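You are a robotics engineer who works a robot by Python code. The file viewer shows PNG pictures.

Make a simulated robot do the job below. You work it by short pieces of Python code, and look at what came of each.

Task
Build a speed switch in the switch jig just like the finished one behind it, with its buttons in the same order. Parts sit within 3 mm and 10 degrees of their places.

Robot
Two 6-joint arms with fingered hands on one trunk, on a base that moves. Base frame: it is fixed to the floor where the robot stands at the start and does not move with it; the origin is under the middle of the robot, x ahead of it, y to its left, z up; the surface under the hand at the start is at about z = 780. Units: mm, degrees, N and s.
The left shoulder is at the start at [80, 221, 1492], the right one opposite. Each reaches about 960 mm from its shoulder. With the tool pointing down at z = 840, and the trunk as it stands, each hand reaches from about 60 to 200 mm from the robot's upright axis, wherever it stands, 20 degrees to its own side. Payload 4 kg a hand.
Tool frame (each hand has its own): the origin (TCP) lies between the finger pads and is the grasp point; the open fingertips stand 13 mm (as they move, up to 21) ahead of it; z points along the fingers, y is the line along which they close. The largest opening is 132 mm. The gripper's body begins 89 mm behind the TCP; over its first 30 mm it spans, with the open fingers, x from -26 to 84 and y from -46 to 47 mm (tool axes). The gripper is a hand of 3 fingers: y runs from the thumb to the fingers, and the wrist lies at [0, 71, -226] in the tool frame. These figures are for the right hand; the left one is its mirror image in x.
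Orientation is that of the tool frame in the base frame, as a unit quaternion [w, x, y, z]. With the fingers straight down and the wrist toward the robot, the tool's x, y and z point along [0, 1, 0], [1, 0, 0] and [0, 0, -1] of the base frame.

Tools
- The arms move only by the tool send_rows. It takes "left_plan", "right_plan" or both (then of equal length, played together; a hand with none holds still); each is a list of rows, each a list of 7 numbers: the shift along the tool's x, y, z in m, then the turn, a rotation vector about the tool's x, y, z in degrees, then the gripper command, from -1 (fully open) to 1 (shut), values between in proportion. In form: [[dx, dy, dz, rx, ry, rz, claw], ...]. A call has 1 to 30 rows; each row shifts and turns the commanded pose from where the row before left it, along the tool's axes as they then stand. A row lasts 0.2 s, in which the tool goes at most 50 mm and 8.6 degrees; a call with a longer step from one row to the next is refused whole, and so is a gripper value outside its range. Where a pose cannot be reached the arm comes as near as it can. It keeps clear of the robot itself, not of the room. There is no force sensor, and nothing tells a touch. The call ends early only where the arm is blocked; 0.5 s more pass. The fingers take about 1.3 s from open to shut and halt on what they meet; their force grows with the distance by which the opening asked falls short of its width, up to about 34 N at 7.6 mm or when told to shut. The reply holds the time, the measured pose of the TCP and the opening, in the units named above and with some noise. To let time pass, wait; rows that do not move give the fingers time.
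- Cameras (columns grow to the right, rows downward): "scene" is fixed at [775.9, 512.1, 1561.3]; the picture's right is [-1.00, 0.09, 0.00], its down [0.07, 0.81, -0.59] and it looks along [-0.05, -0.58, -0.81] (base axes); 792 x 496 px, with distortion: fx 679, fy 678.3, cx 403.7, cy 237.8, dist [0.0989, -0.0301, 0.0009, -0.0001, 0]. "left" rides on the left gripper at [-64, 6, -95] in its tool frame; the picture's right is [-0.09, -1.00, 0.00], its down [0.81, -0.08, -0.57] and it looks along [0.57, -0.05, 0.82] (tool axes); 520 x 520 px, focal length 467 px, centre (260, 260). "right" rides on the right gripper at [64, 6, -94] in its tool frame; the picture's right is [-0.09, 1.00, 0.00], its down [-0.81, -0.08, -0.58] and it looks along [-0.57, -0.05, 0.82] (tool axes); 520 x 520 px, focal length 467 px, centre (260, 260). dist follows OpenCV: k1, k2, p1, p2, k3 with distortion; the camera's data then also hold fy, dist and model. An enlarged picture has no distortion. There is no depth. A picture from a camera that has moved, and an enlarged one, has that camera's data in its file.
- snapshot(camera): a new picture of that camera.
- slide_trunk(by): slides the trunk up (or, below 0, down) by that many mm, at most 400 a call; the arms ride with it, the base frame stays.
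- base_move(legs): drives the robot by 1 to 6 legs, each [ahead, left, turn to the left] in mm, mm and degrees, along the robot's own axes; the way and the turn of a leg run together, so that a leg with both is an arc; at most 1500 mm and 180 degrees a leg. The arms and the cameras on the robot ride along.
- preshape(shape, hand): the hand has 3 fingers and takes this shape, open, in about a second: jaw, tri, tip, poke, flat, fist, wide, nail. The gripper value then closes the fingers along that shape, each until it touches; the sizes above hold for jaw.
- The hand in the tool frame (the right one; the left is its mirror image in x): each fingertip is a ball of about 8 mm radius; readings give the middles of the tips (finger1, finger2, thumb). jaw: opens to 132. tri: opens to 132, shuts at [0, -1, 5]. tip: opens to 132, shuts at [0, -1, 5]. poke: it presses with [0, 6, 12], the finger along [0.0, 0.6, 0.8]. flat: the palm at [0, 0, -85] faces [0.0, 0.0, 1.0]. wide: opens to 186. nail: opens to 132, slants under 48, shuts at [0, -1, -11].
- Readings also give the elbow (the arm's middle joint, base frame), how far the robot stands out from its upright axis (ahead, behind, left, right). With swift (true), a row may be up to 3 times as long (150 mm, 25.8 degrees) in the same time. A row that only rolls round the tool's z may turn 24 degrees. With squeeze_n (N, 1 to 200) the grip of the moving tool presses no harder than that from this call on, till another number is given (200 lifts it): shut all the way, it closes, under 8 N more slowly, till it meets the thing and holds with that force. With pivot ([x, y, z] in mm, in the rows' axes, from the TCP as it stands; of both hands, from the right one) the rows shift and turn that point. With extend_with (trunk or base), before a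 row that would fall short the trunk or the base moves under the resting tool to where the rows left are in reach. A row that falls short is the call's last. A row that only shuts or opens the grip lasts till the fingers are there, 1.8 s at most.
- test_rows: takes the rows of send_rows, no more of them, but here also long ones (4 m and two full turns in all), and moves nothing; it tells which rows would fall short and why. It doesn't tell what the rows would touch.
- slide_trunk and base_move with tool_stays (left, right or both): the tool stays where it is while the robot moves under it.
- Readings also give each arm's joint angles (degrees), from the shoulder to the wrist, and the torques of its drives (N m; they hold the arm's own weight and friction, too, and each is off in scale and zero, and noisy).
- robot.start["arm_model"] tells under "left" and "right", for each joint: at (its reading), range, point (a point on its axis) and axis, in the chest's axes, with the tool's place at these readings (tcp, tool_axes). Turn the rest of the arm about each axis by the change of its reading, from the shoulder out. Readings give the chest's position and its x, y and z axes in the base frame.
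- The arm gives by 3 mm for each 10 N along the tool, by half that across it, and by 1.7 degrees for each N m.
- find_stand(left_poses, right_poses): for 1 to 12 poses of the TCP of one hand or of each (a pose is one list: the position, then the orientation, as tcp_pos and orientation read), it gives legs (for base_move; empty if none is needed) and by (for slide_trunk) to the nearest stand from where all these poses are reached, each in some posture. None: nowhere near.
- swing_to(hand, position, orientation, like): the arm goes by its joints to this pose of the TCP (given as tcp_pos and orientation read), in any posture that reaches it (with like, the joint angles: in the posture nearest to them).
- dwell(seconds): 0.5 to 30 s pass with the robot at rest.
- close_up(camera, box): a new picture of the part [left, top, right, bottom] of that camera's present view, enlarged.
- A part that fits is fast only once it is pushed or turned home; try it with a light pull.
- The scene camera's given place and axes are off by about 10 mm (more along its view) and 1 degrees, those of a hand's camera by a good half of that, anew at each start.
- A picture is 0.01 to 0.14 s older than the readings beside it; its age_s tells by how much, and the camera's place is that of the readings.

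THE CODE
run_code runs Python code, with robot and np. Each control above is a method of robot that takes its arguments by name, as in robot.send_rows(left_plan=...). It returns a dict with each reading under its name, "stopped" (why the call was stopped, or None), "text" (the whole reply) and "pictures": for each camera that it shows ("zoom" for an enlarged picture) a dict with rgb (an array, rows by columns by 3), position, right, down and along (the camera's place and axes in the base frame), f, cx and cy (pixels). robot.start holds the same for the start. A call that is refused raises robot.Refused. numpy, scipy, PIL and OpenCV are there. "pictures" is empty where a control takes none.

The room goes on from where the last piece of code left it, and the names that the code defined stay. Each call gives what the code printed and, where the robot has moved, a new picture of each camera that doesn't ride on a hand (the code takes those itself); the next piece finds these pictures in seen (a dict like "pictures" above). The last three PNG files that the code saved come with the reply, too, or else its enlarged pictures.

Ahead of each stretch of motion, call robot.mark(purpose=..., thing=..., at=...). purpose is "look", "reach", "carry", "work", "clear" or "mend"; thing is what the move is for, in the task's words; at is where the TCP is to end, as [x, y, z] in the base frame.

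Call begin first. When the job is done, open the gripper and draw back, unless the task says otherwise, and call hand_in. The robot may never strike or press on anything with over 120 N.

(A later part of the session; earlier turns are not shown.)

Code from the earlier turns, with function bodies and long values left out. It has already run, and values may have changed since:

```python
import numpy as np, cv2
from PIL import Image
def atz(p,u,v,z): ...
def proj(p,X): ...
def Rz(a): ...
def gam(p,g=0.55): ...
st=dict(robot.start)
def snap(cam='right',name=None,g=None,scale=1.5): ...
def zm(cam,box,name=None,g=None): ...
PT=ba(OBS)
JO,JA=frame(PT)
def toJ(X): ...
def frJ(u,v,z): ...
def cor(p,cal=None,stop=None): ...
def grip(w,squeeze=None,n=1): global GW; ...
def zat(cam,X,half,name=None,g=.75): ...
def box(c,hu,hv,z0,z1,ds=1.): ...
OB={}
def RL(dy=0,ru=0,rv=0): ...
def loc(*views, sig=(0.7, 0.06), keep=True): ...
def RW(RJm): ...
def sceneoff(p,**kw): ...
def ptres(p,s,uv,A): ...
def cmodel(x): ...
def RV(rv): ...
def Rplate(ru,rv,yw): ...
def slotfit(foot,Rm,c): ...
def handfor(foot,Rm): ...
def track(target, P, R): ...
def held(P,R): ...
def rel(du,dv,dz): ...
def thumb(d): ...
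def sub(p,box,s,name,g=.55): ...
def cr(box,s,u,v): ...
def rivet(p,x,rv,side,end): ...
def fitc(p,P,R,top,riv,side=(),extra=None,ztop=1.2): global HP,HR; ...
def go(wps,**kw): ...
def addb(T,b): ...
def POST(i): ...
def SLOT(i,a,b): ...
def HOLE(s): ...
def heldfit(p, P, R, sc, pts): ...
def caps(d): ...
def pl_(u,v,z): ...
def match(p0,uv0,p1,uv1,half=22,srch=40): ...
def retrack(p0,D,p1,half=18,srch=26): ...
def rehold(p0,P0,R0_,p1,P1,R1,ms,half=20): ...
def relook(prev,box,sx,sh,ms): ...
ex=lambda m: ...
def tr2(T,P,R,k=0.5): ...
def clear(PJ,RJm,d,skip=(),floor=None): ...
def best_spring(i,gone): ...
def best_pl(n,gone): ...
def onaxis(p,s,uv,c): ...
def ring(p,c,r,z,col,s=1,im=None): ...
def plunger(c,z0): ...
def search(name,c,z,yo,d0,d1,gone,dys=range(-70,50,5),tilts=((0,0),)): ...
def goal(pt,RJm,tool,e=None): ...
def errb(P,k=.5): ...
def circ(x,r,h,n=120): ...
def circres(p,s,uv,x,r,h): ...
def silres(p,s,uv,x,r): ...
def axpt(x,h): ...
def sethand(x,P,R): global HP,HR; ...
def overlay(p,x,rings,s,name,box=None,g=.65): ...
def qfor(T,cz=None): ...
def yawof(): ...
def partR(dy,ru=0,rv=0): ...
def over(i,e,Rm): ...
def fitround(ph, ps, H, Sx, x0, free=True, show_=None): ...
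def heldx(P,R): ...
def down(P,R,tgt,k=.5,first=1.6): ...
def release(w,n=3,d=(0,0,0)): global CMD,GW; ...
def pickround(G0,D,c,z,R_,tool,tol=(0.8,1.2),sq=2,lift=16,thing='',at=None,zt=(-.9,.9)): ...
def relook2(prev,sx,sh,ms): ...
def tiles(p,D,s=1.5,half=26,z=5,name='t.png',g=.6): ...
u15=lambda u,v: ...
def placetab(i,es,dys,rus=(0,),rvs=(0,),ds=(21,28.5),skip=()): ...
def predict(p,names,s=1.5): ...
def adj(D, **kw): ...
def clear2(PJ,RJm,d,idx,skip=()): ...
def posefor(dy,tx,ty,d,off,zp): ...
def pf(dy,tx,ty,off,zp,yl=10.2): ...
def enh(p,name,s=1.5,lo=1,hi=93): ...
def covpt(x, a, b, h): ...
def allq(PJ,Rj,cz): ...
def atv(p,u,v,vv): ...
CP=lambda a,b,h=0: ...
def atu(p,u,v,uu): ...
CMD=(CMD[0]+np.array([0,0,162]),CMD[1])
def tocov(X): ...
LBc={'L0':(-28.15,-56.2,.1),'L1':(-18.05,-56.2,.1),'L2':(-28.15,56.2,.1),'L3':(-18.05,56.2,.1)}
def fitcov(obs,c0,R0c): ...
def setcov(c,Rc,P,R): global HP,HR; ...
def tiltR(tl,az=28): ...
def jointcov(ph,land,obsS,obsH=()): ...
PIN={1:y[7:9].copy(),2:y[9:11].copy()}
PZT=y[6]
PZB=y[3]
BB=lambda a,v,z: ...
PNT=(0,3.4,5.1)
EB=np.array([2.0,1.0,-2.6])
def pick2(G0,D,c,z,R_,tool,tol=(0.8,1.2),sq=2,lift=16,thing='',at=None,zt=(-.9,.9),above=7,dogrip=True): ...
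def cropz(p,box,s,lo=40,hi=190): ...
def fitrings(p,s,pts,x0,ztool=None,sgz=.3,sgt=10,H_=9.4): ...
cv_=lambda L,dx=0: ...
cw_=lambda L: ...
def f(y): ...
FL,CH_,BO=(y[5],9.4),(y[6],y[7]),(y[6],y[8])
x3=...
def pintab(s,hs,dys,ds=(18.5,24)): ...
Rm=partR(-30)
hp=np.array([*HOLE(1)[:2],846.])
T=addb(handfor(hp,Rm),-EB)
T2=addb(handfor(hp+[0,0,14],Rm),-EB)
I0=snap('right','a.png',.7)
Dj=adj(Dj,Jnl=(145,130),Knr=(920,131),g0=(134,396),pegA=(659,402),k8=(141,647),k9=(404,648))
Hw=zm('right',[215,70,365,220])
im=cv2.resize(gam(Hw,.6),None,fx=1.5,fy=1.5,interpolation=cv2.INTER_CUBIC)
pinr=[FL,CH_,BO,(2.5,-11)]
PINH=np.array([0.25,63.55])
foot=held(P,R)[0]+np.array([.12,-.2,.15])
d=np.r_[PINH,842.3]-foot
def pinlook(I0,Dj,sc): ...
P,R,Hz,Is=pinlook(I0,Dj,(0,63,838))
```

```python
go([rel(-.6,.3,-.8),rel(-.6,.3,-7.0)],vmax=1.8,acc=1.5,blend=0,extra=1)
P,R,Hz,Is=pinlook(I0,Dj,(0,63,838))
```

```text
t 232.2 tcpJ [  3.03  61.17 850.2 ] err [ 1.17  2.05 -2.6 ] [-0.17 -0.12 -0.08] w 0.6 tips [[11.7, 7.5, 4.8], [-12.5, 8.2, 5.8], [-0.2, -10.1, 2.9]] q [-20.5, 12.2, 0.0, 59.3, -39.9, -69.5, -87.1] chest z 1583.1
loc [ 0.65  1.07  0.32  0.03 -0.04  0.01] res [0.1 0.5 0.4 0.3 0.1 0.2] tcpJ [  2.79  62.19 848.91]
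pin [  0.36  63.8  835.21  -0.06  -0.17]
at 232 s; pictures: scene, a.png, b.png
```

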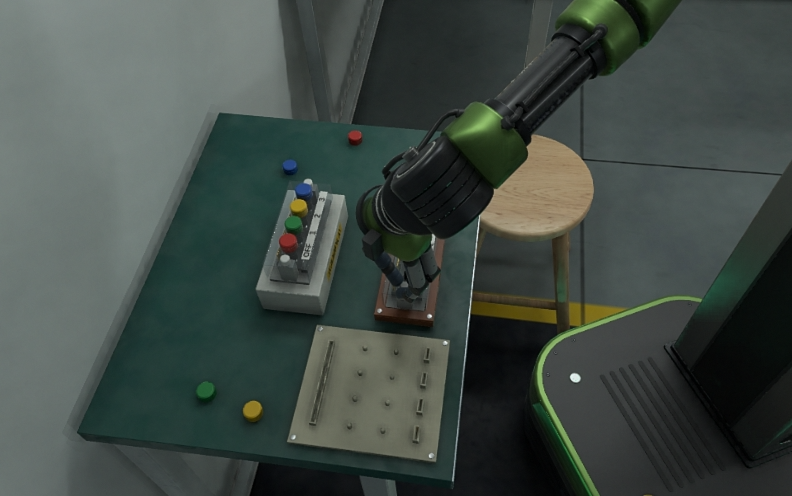

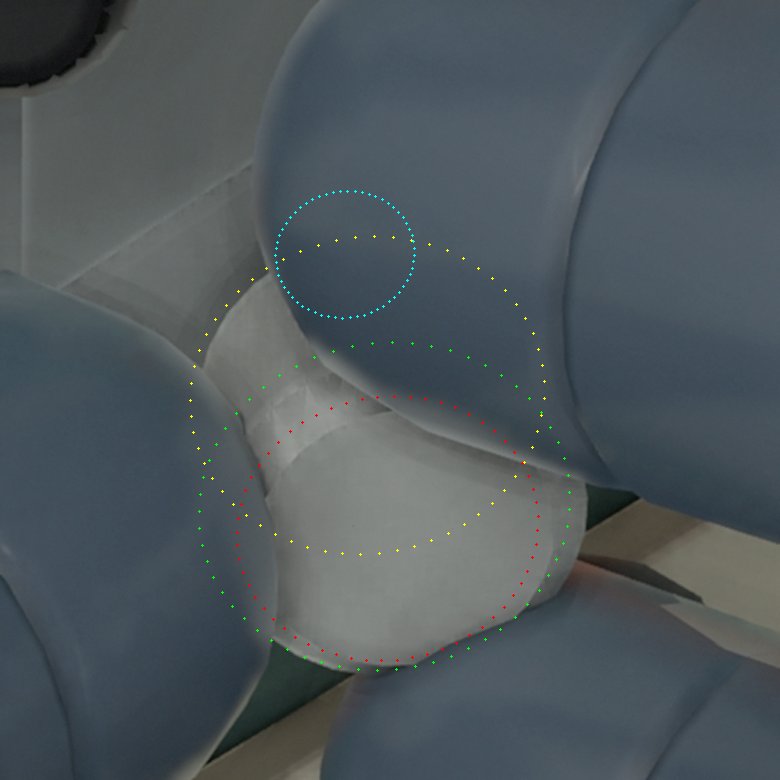

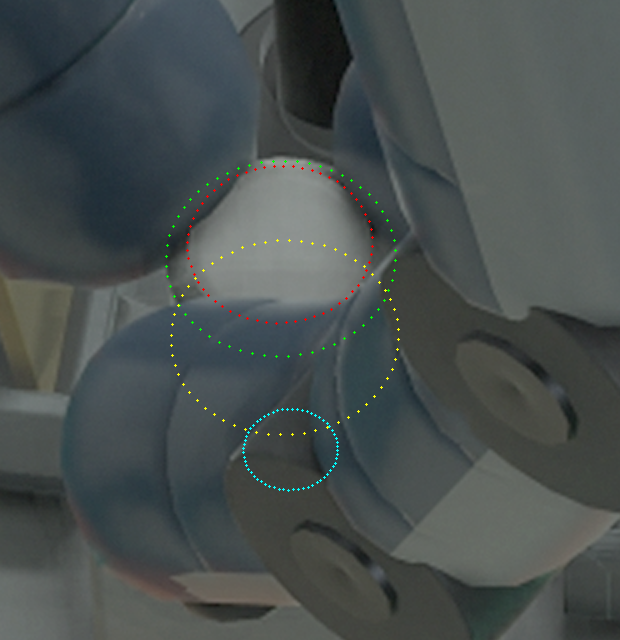

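```python
go([rel(0,0,-3.0)],vmax=1.2,acc=1.2,extra=1)
P,R,Hz,Is=pinlook(I0,Dj,(0,63,838))
```

```text
t 233.3 tcpJ [  2.05  59.29 847.3 ] err [ 0.19  0.16 -2.5 ] [ 0.01  0.02 -0.23] w 0.6 tips [[11.7, 7.5, 4.8], [-12.5, 8.2, 5.8], [-0.9, -9.0, 3.9]] q [-20.3, 12.2, 0.0, 58.8, -40.0, -69.0, -86.8] chest z 1583.1
loc [-0.33  0.21 -0.6  -0.02  0.02  0.09] res [0.8 1.3 0.5 0.2 1.3 0.7] tcpJ [  3.16  60.59 845.28]
pin [  0.7   62.21 831.58  -0.02  -0.08]
at 233 s; pictures: scene, a.png, b.png
```

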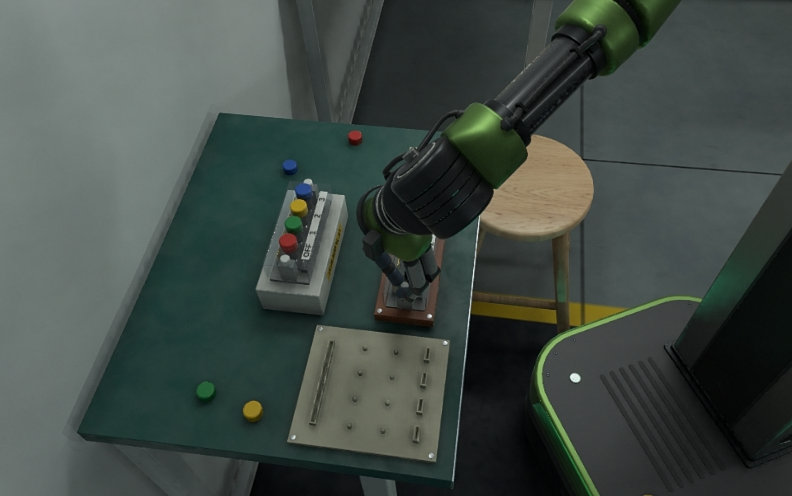

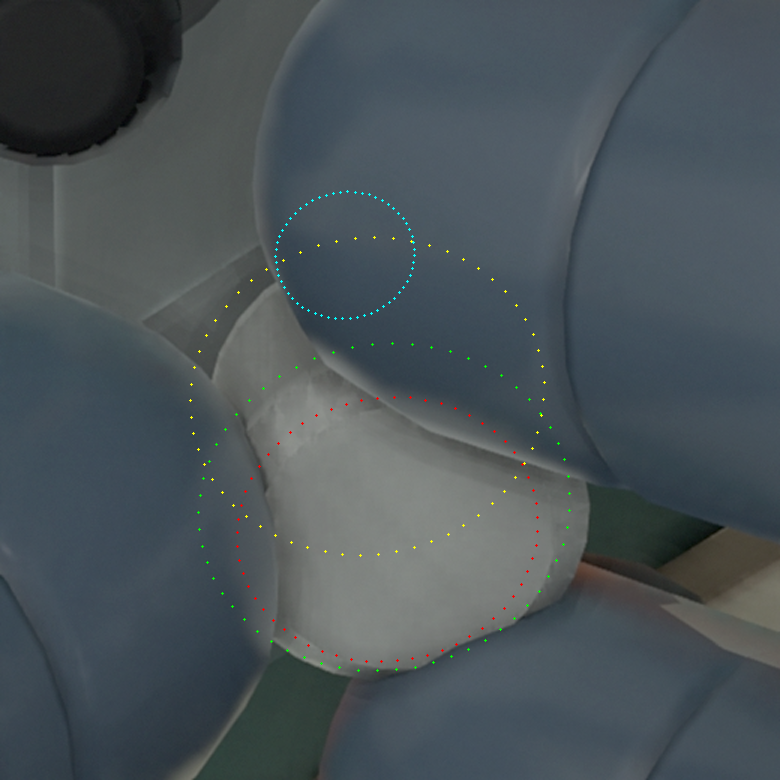

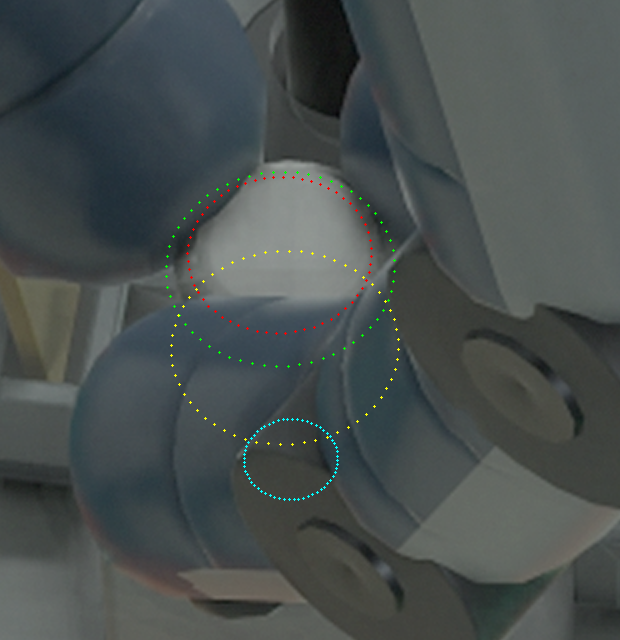

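```python
robot.mark(purpose='clear',thing='pin',at=[float(x) for x in CMD[0]])
release(8,d=(0,.8,1.0))
I1=snap('right'); P,R=loc((I1,1,retrack(I0,list(Dj),I1,10,14)),keep=False,sig=(.9,.1))
xh=np.r_[PINH,829.7,0,0]
Hz=zm('right',[225,145,335,255]); overlay(Hz,xh,pinr[:3],1.5,'a.png',g=.7); Is=zat('scene',frJ(0,63,836),20); overlay(Is,xh,pinr[:3],1.5,'b.png')
```

```text
t 234.9 tcpJ [  1.87  62.13 847.5 ] err [ 0.02  2.2  -3.3 ] [-0.07 -0.05 -0.08] w 8.3 tips [[12.0, 11.8, 4.5], [-12.5, 12.0, 4.8], [-0.1, -13.0, 3.8]] q [-20.5, 12.3, 0.0, 58.8, -40.0, -69.2, -86.8] chest z 1583.1
loc [ 0.64 -0.27  0.08 -0.03 -0.01  0.08] res [0.5 1.3 0.5 0.2 1.1 0.8] tcpJ [  2.58  62.21 846.28]
at 235 s; pictures: scene, a.png, b.png
```

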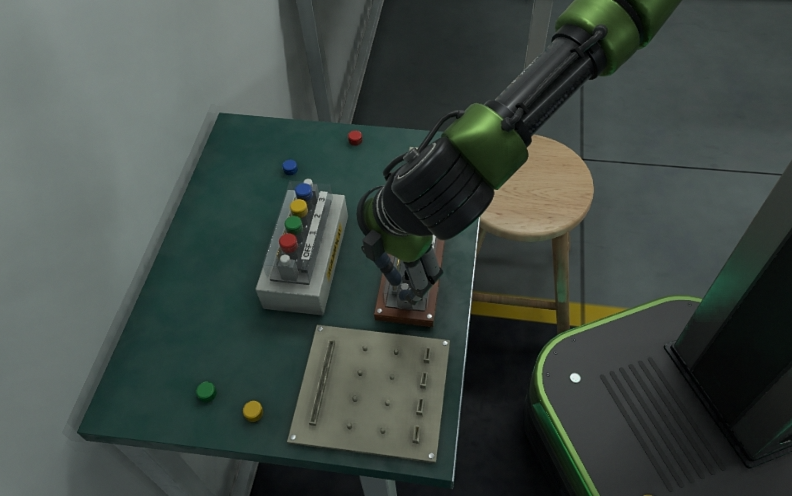

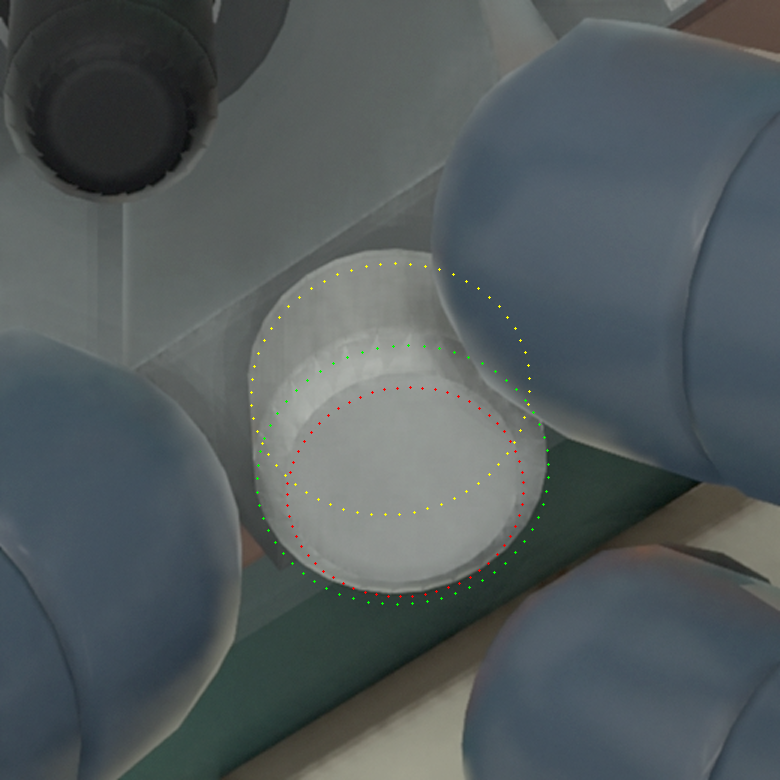

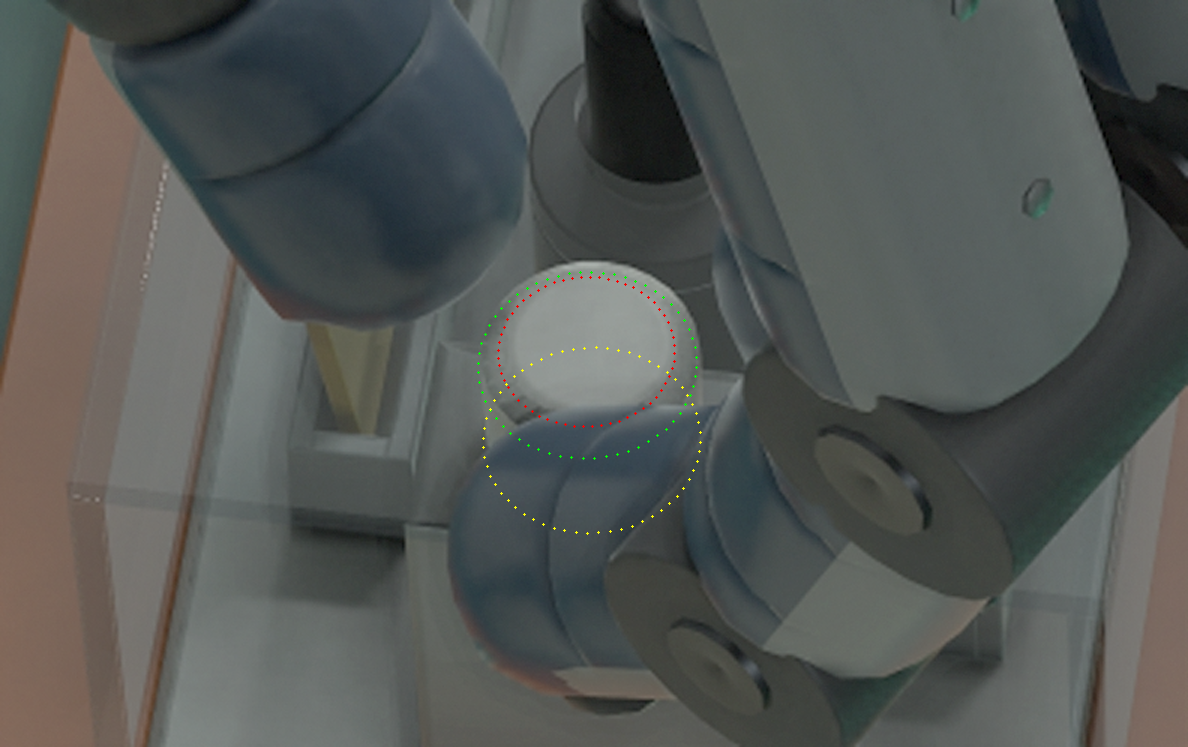

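```python
RJh=Rz(-JA)@CMD[1]; e=Rz(-JA)@(P-CMD[0]); print(e)
c=np.array([0.1,62.9]); TH=(0,-14.7,3.8)
def thumbat(z): return goal([*c,z],RJh,TH,e)
robot.mark(purpose='work',thing='pin',at=[float(x) for x in thumbat(844)[0]])
tq0=np.array(st['right_joint torques'])
go([rel(0,0,10),thumbat(853),thumbat(849)],vmax=7,acc=4,blend=3,quiet=True)
tq0=np.array(st['right_joint torques'])
go([thumbat(844)],vmax=2,acc=2,extra=1); print(np.array(st['right_joint torques'])-tq0)
I1=snap('right','a.png',.7); P1,R1=loc((I1,1,retrack(I0,list(Dj),I1,10,14)),keep=False,sig=(.9,.1)); print(Rz(-JA)@(P1-CMD[0]))
Is=zat('scene',frJ(0,63,838),26); overlay(Is,xh,pinr[:3],1.5,'b.png')
```

```text
[ 0.72  2.29 -4.52]
t 237.6 tcpJ [-10.87  67.99 852.6 ] err [ 2.3   0.07 -0.37] [-0.12 -0.37 -0.08] w 8.2 tips [[12.0, 11.8, 4.5], [-12.5, 12.0, 4.8], [-0.4, -11.9, 3.2]] q [-22.6, 11.2, 0.0, 61.3, -39.8, -71.6, -85.9] chest z 1581.6
[-0.3  -3.98  0.06 -2.69  0.93  0.24  0.  ]
loc [ 0.16 -0.11 -1.35 -0.04  0.02  0.03] res [0.9 1.  0.3 0.9 0.5] tcpJ [-10.94  69.33 852.77]
[ 2.23  1.41 -0.2 ]
at 238 s; pictures: scene, a.png, b.png
```

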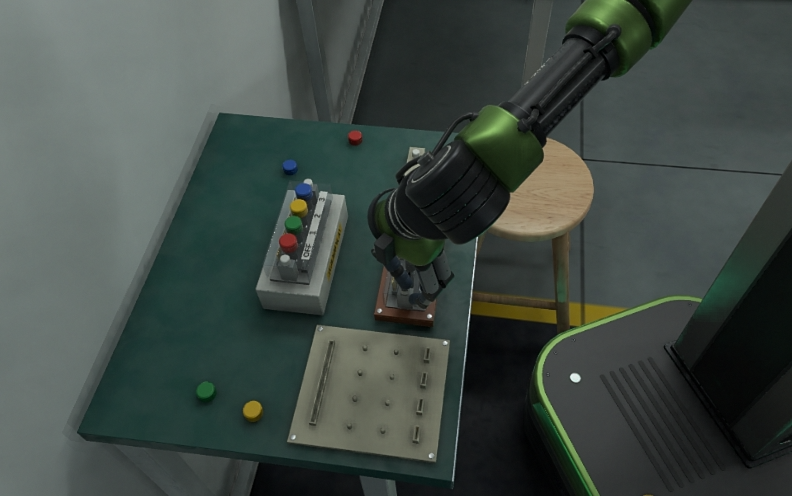

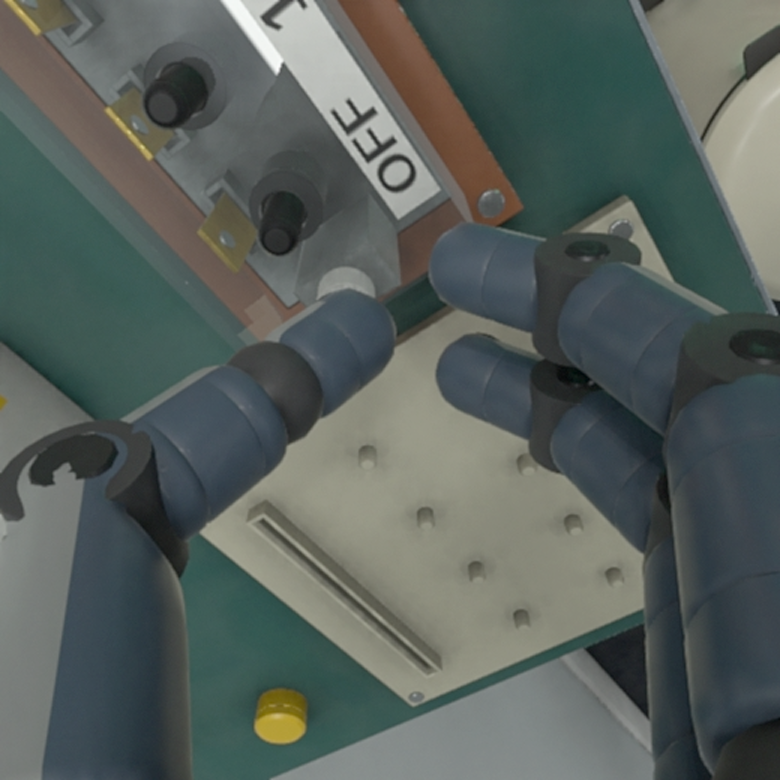

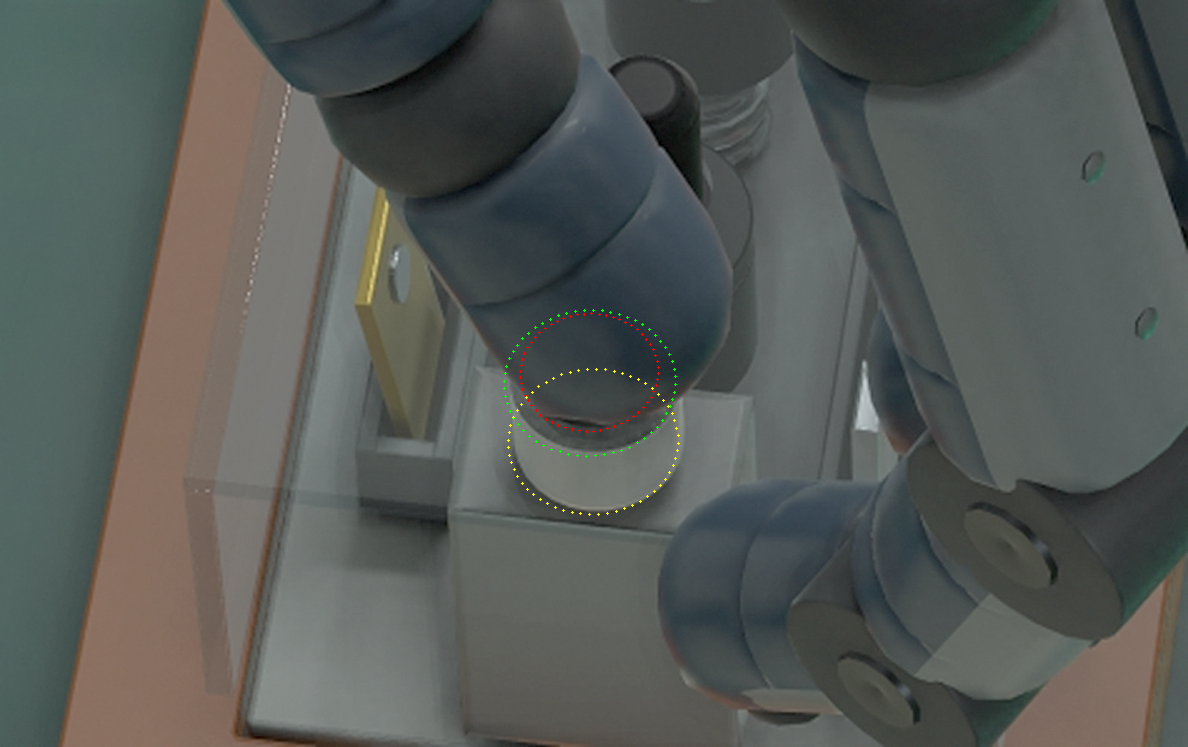

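```python
cz=st['chest position'][2]
for dy in (5,10,15,20,25,30): print(dy,[np.round(q) for q in allq((0,-63,848),RL(dy)@RV([-2.5,0,0]),cz) if q[5]<0])
Rp_=RL(-20)@RV([-8,0,0]); EB=np.array([1.6,1.4,-2.6])
robot.mark(purpose='reach',thing='pin',at=[float(x) for x in goal([*PIN[2],804.1],Rp_,PNT,np.zeros(3))[0]])
go([rel(0,0,20),(frJ(-3,20,880),RW(RL(-28)@RV([-4,0,0]))),(frJ(14,-110,876),RW(Rp_)),goal([*PIN[2],845],Rp_,PNT),goal([*PIN[2],828],Rp_,PNT),goal([*PIN[2],817],Rp_,PNT)],w=10,wspan=(.3,.6),extra=1)
G0=snap('right','a.png',.7); Is=zat('scene',frJ(0,63,836),20); overlay(Is,xh,pinr[:3],1.5,'b.png')
PT['ph1']=frJ(*PIN[1],PZB)
D=predict(G0,['bk0','bk1','bk2','bk3','pin2','Jfr','Jnr','ph1']); tiles(G0,D); print(list(D))
```

```text
5 [array([  -2.,   -6.,    0.,   80.,  -24.,  -42., -141.])]
10 [array([  -1.,   -7.,    0.,   81.,  -19.,  -40., -149.])]
15 [array([  -0.,   -7.,    0.,   81.,  -14.,  -38., -158.])]
20 [array([   1.,   -7.,    0.,   81.,   -8.,  -37., -167.])]
25 []
30 []
t 240.8 tcpJ [  27.12 -206.28  820.4 ] err [ 2.18 -0.03 -3.78] [ 0.03 -0.12 -0.01] w 9.0 tips [[11.5, 13.3, 4.2], [-11.7, 12.8, 5.2], [0.1, -13.5, 4.5]] q [22.1, -4.2, 0.0, 74.6, -20.5, -42.8, -141.4] chest z 1582.6
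['bk0', 'bk1', 'bk2', 'bk3', 'pin2', 'Jfr', 'Jnr', 'ph1']
at 241 s; pictures: scene, a.png, b.png, t.png
```

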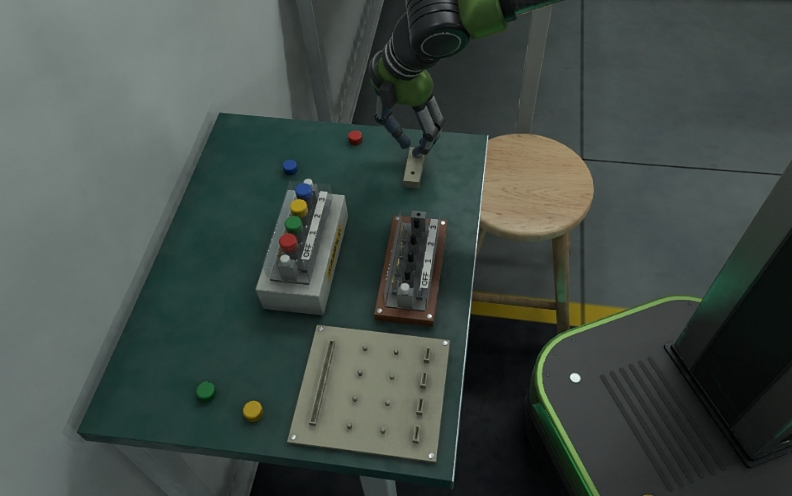

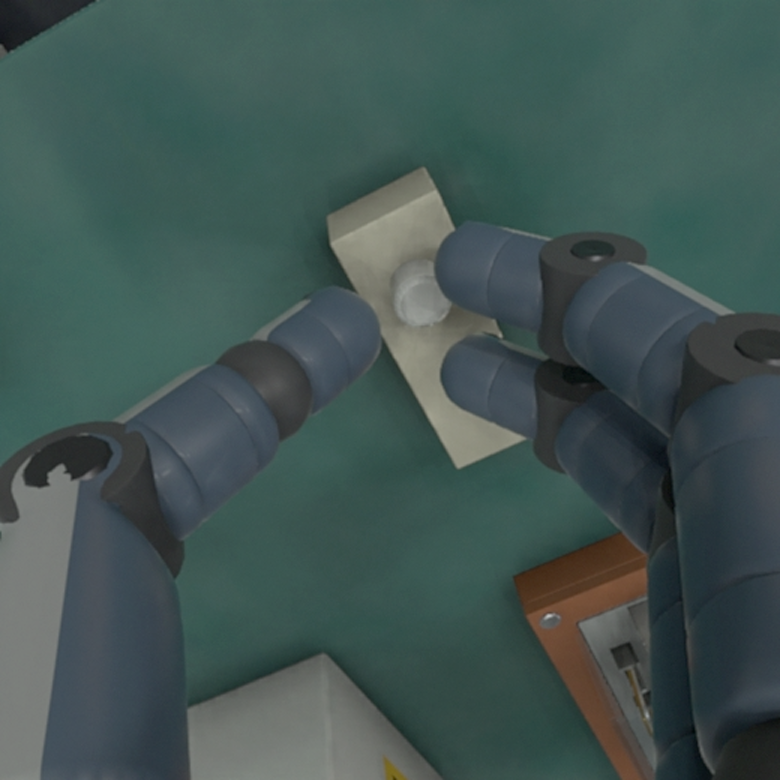

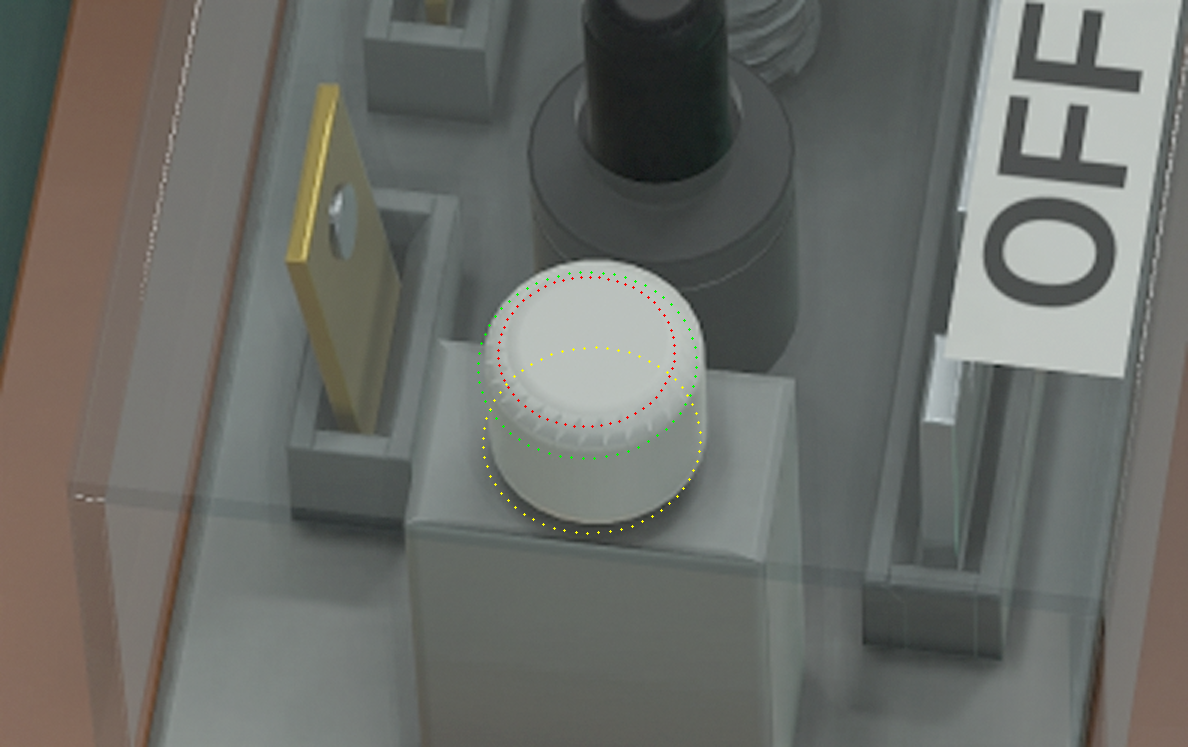

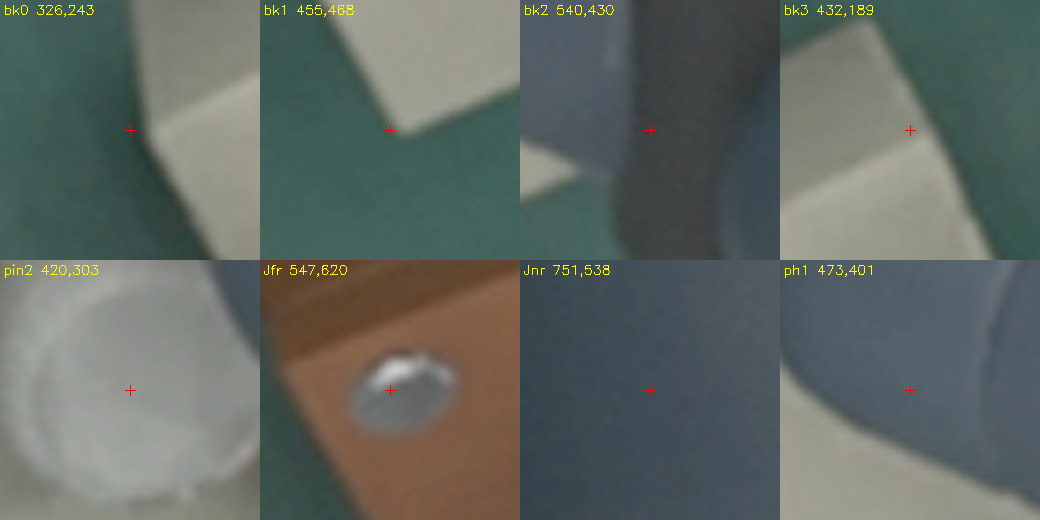

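```python
D=adj(D,bk0=(151,138),bk1=(402,140),bk3=(932,135),pin2=(147,392),Jfr=(403,396))
PNT=(0,2.7,5.1)
ok=pick2(G0,D,PIN[2],804.1,Rp_,PNT,sq=3,zt=(-.7,.6),tol=(.9,1.0),lift=24,thing='pin',at=frJ(0,-63,848)); print(ok)
H2=snap('right'); Hz=zm('right',[240,160,328,248]); Image.fromarray(cropz(Hz,[0,0,520,520],1.5,50,170)).save('a.png'); Sx=zat('scene',frJ(*PIN[2],815),26,'b.png',.6)
```

```text
loc [ 0.44 -0.52 -0.34 -0.01 -0.    0.  ] res [0.5 0.8 0.4 0.6 0.1] tcpJ [  26.91 -205.76  819.5 ]
err [ 1.97  0.5  -4.68]
t 242.6 tcpJ [  25.15 -206.24  808.9 ] err [ 1.08 -0.77 -3.72] [ 0.1  -0.21 -0.07] w 11.6 tips [[11.5, 13.3, 4.2], [-11.7, 12.8, 5.2], [0.3, -14.4, 4.3]] q [21.8, -3.4, 0.0, 71.4, -21.6, -40.7, -139.8] chest z 1582.6
loc [ 1.32  0.35 -1.   -0.01  0.    0.  ] res [ 0.4  1.1  0.8 16.9  0.8] tcpJ [  25.98 -204.4   807.4 ]
['bk0', 'bk1', 'bk3', 'pin2', 'Jfr'] off in tool [ 0.25  0.21 -1.37]
loc [ 0.48  0.87 -1.74 -0.02  0.01  0.  ] res [ 0.6  1.1  0.6 15.9  1. ] tcpJ [  25.92 -204.15  808.25]
['bk0', 'bk1', 'bk3', 'pin2', 'Jfr'] off in tool [ 0.46 -0.04 -0.55]
t 244.2 tcpJ [  26.32 -206.37  810.9 ] err [ 2.32 -0.72 -2.76] [ 0.17 -0.45 -0.08] w 0.3 tips [[12.4, 8.1, 5.6], [-12.4, 8.4, 4.5], [0.5, -10.8, 5.2]] q [21.8, -3.5, 0.0, 71.9, -21.6, -40.8, -139.9] chest z 1582.6
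t 245.9 tcpJ [  24.93 -203.62  833.3 ] err [ 0.94  2.03 -4.36] [-0.06 -0.19 -0.16] w 0.3 tips [[12.0, 6.6, 5.7], [-12.3, 5.9, 5.0], [0.3, -5.2, 2.4]] q [21.7, -5.3, 0.0, 77.9, -20.0, -45.1, -142.0] chest z 1582.6
True
at 246 s; pictures: scene, a.png, b.png
```

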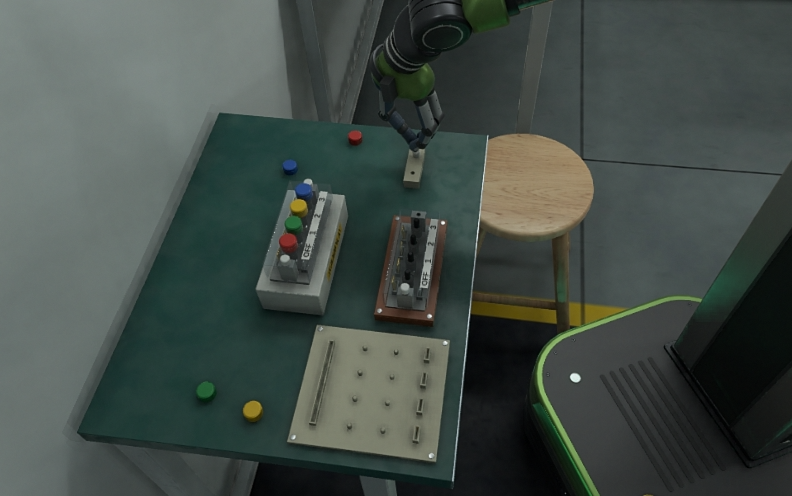

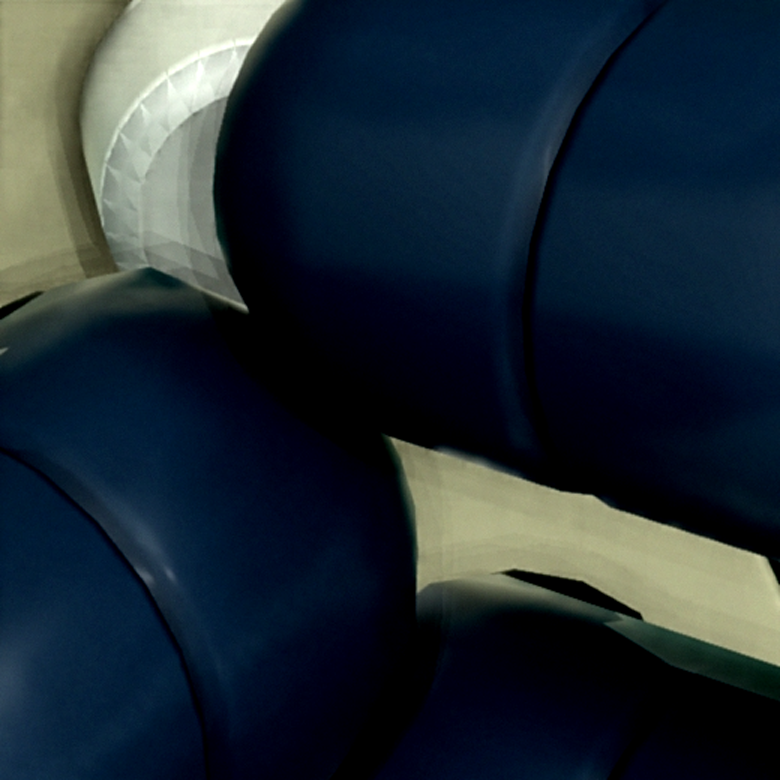

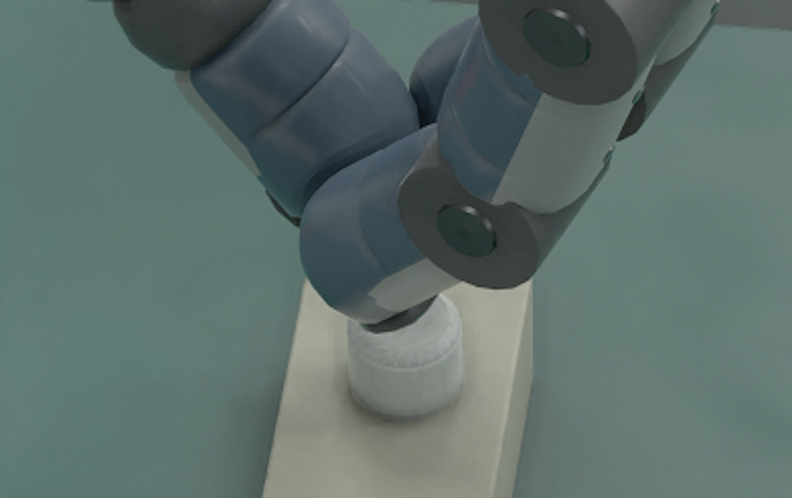

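```python
robot.mark(purpose='mend',thing='pin',at=[float(x) for x in goal([*PIN[2],802.9],Rp_,PNT,np.zeros(3))[0]])
pc=toJ(atz(cor(Sx),406,383,PZB)); print('pin base',pc)
xx=np.r_[PIN[2],PZB,0,0]; overlay(Sx,xx,pinr[:3],2,'c.png',box=[300,250,520,450])
e=np.array([1.8,.9,-4.7]); PNT=(0,3.0,5.1)
go([goal([*PIN[2],814],Rp_,PNT,e),goal([*PIN[2],802.9],Rp_,PNT,e)],w=10,wspan=(0,.45),vmax=4,acc=3,blend=2,extra=1,squeeze=30)
H1=snap('right'); D1=retrack(G0,['bk0','bk1','bk3','Jfr'],H1,10,16); P,R=loc((H1,1,D1),keep=False); print(list(D1),'off in tool',R.T@(frJ(*PIN[2],802.9)-P)-np.array(PNT),Rz(-JA)@(P-CMD[0]))
Hz=zm('right',[225,145,335,255]); overlay(Hz,xx,pinr[:3],1.5,'a.png',g=.7); Sx=zat('scene',frJ(*PIN[2],802),22,'b.png',.6)
```

```text
pin base [  21.92 -203.09  795.23]
t 247.9 tcpJ [  23.9 -204.9  810.1] err [-0.47  0.72 -2.13] [-0.15 -0.27 -0.16] w 10.0 tips [[11.6, 12.8, 4.9], [-12.1, 13.1, 5.3], [0.4, -13.4, 4.0]] q [21.7, -3.5, 0.0, 71.6, -21.7, -40.8, -139.7] chest z 1582.6
loc [ 0.14 -0.88 -1.92 -0.02  0.    0.  ] res [0.3 0.6 0.3 0.3] tcpJ [  25.67 -203.99  807.91]
['bk0', 'bk1', 'bk3', 'Jfr'] off in tool [ 0.53 -0.74  0.26] [ 1.3   1.63 -4.32]
at 248 s; pictures: scene, c.png, a.png, b.png
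```

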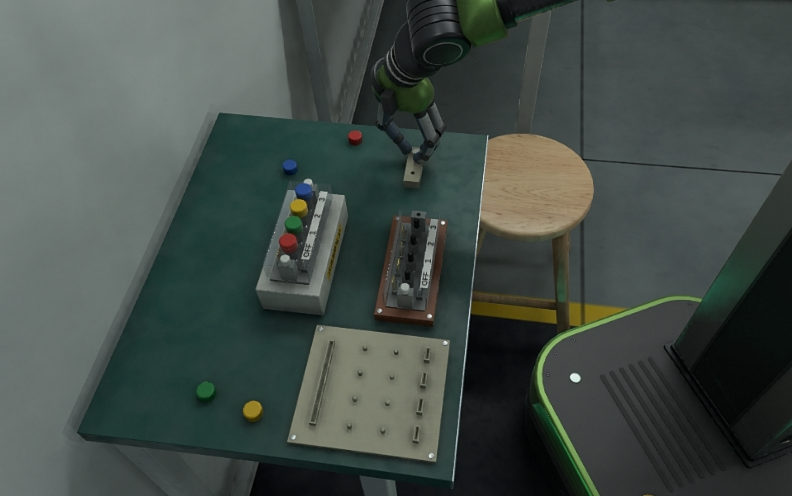

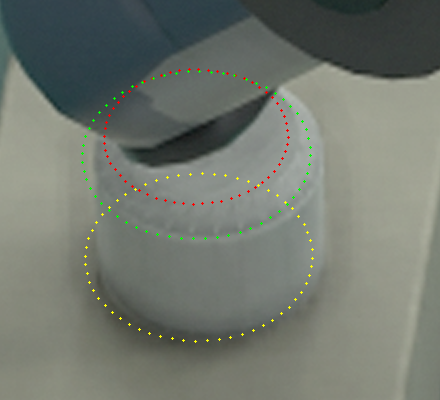

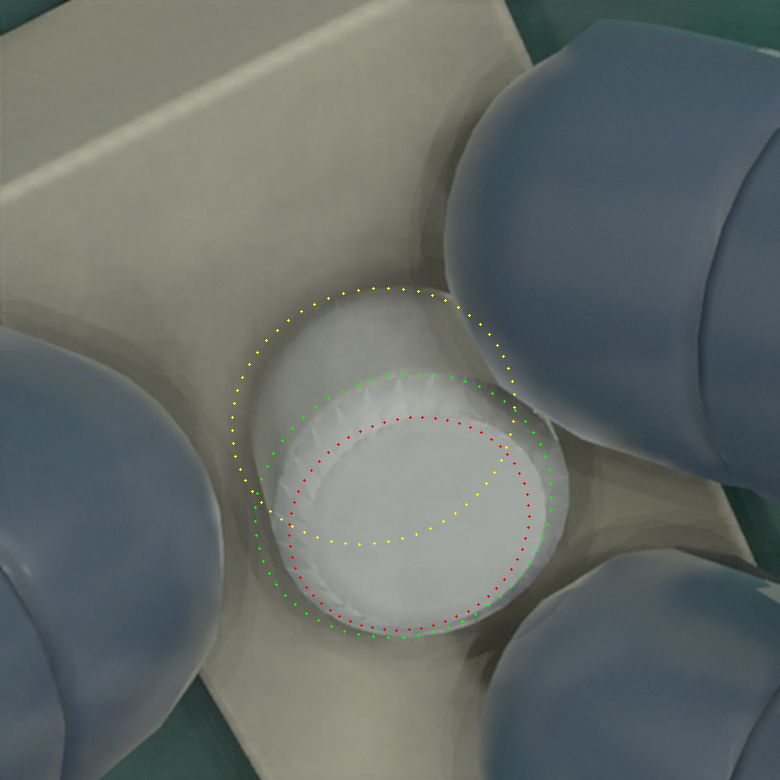

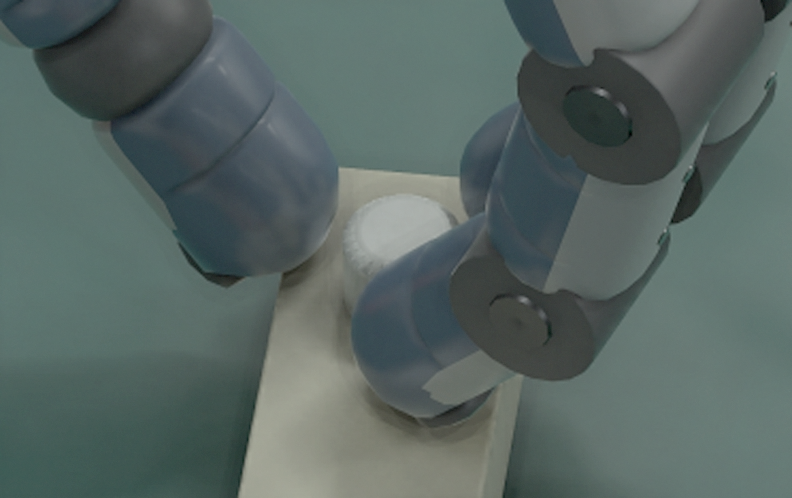

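```python
def tipover(p,P,R,name,s=1.5,r_=7.8):
    im=cv2.resize(gam(p,.6),None,fx=s,fy=s,interpolation=cv2.INTER_CUBIC); q=cor(p)
    for t in st['right_fingertips']:
        X=P+R@np.array(t); uv=(proj(q,X)[0]+.5)*s-.5; rad=r_*q['f']/np.linalg.norm(X-q['position'])*s
        cv2.circle(im,(int(uv[0]),int(uv[1])),int(rad),(255,0,0),1); print(np.round(toJ(X),1))
    for r0,h in pinr[:3]:
        for q_ in (proj(q,circ(xx,r0,h,40))+.5)*s-.5: cv2.circle(im,(int(q_[0]),int(q_[1])),1,(0,255,0),-1)
    Image.fromarray(im).save(name)
tipover(Sx,P,R,'a.png'); tipover(H1,P,R,'b.png')
```

```text
[   9.2 -210.3  804.7]
[  17.  -187.9  804.4]
[  37.5 -208.7  802.1]
[   9.2 -210.3  804.7]
[  17.  -187.9  804.4]
[  37.5 -208.7  802.1]
at 248 s; pictures: a.png, b.png
```

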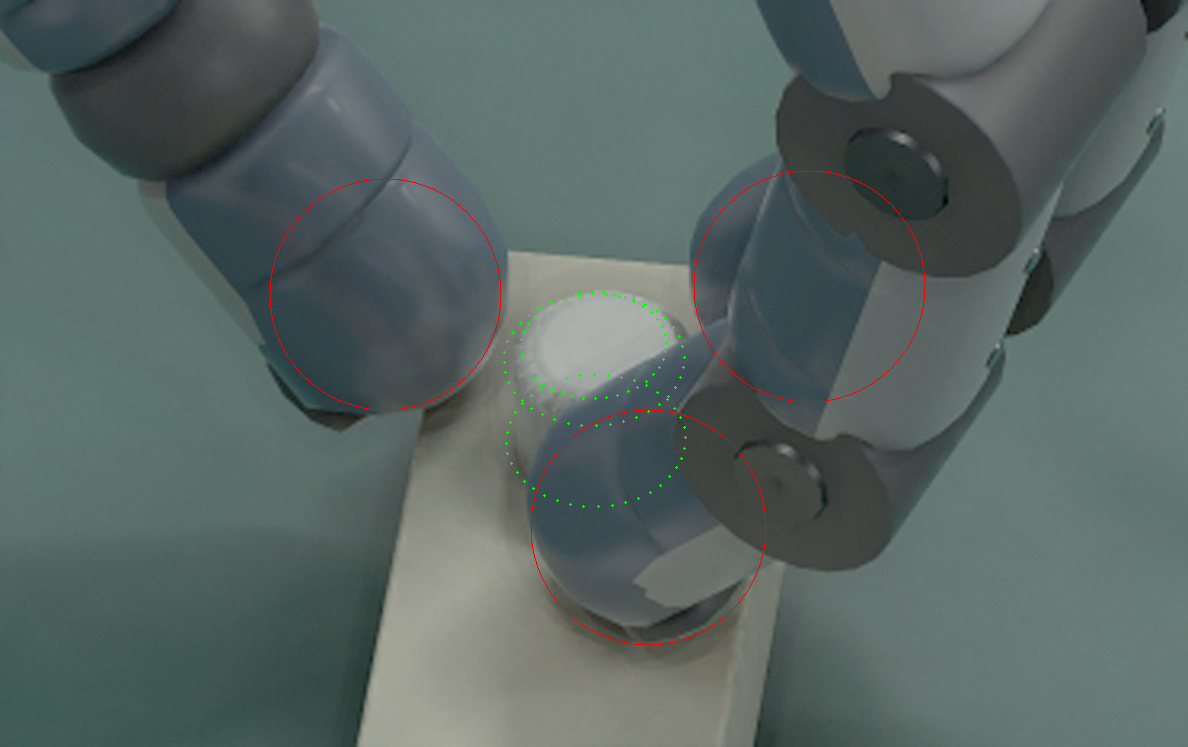

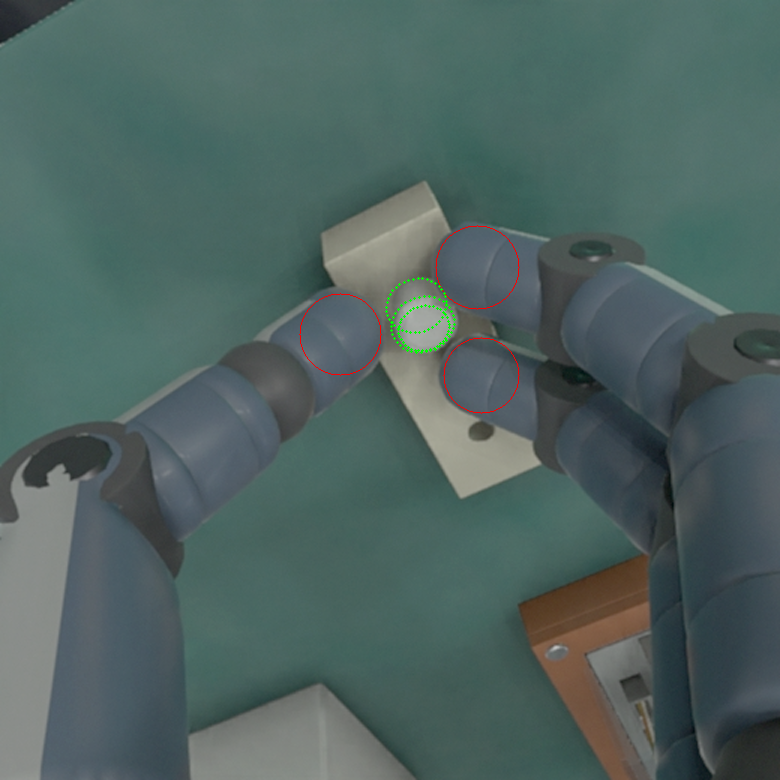

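```python
grip(0,squeeze=4,n=2)
H1=snap('right'); D1=retrack(G0,['bk0','bk1','bk3','Jfr'],H1,10,16); P,R=loc((H1,1,D1),keep=False); print('pin top in tool',R.T@(frJ(*PIN[2],PZT)-P),Rz(-JA)@(P-CMD[0]))
Hz=zm('right',[240,160,328,248]); overlay(Hz,xx,pinr[:3],1.5,'a.png',g=.7); Sx=zat('scene',frJ(*PIN[2],802),22); tipover(Sx,P,R,'b.png')
```

```text
t 249.2 tcpJ [  26.15 -205.28  810.3 ] err [ 1.79  0.34 -1.93] [ 0.01 -0.44 -0.07] w 0.0 tips [[11.9, 7.1, 4.8], [-12.4, 7.7, 5.2], [0.3, -11.1, 5.5]] q [21.8, -3.5, 0.0, 71.7, -21.8, -40.7, -139.7] chest z 1582.6
loc [ 0.16 -0.12 -0.01 -0.   -0.    0.  ] res [0.5 0.5 0.2 0.4] tcpJ [  27.37 -203.97  808.11]
pin top in tool [1.14 4.06 4.05] [ 3.    1.65 -4.12]
[  16.1 -212.5  804.2]
[  23.8 -189.4  804. ]
[  36.9 -207.8  801.2]
at 249 s; pictures: scene, a.png, b.png
```

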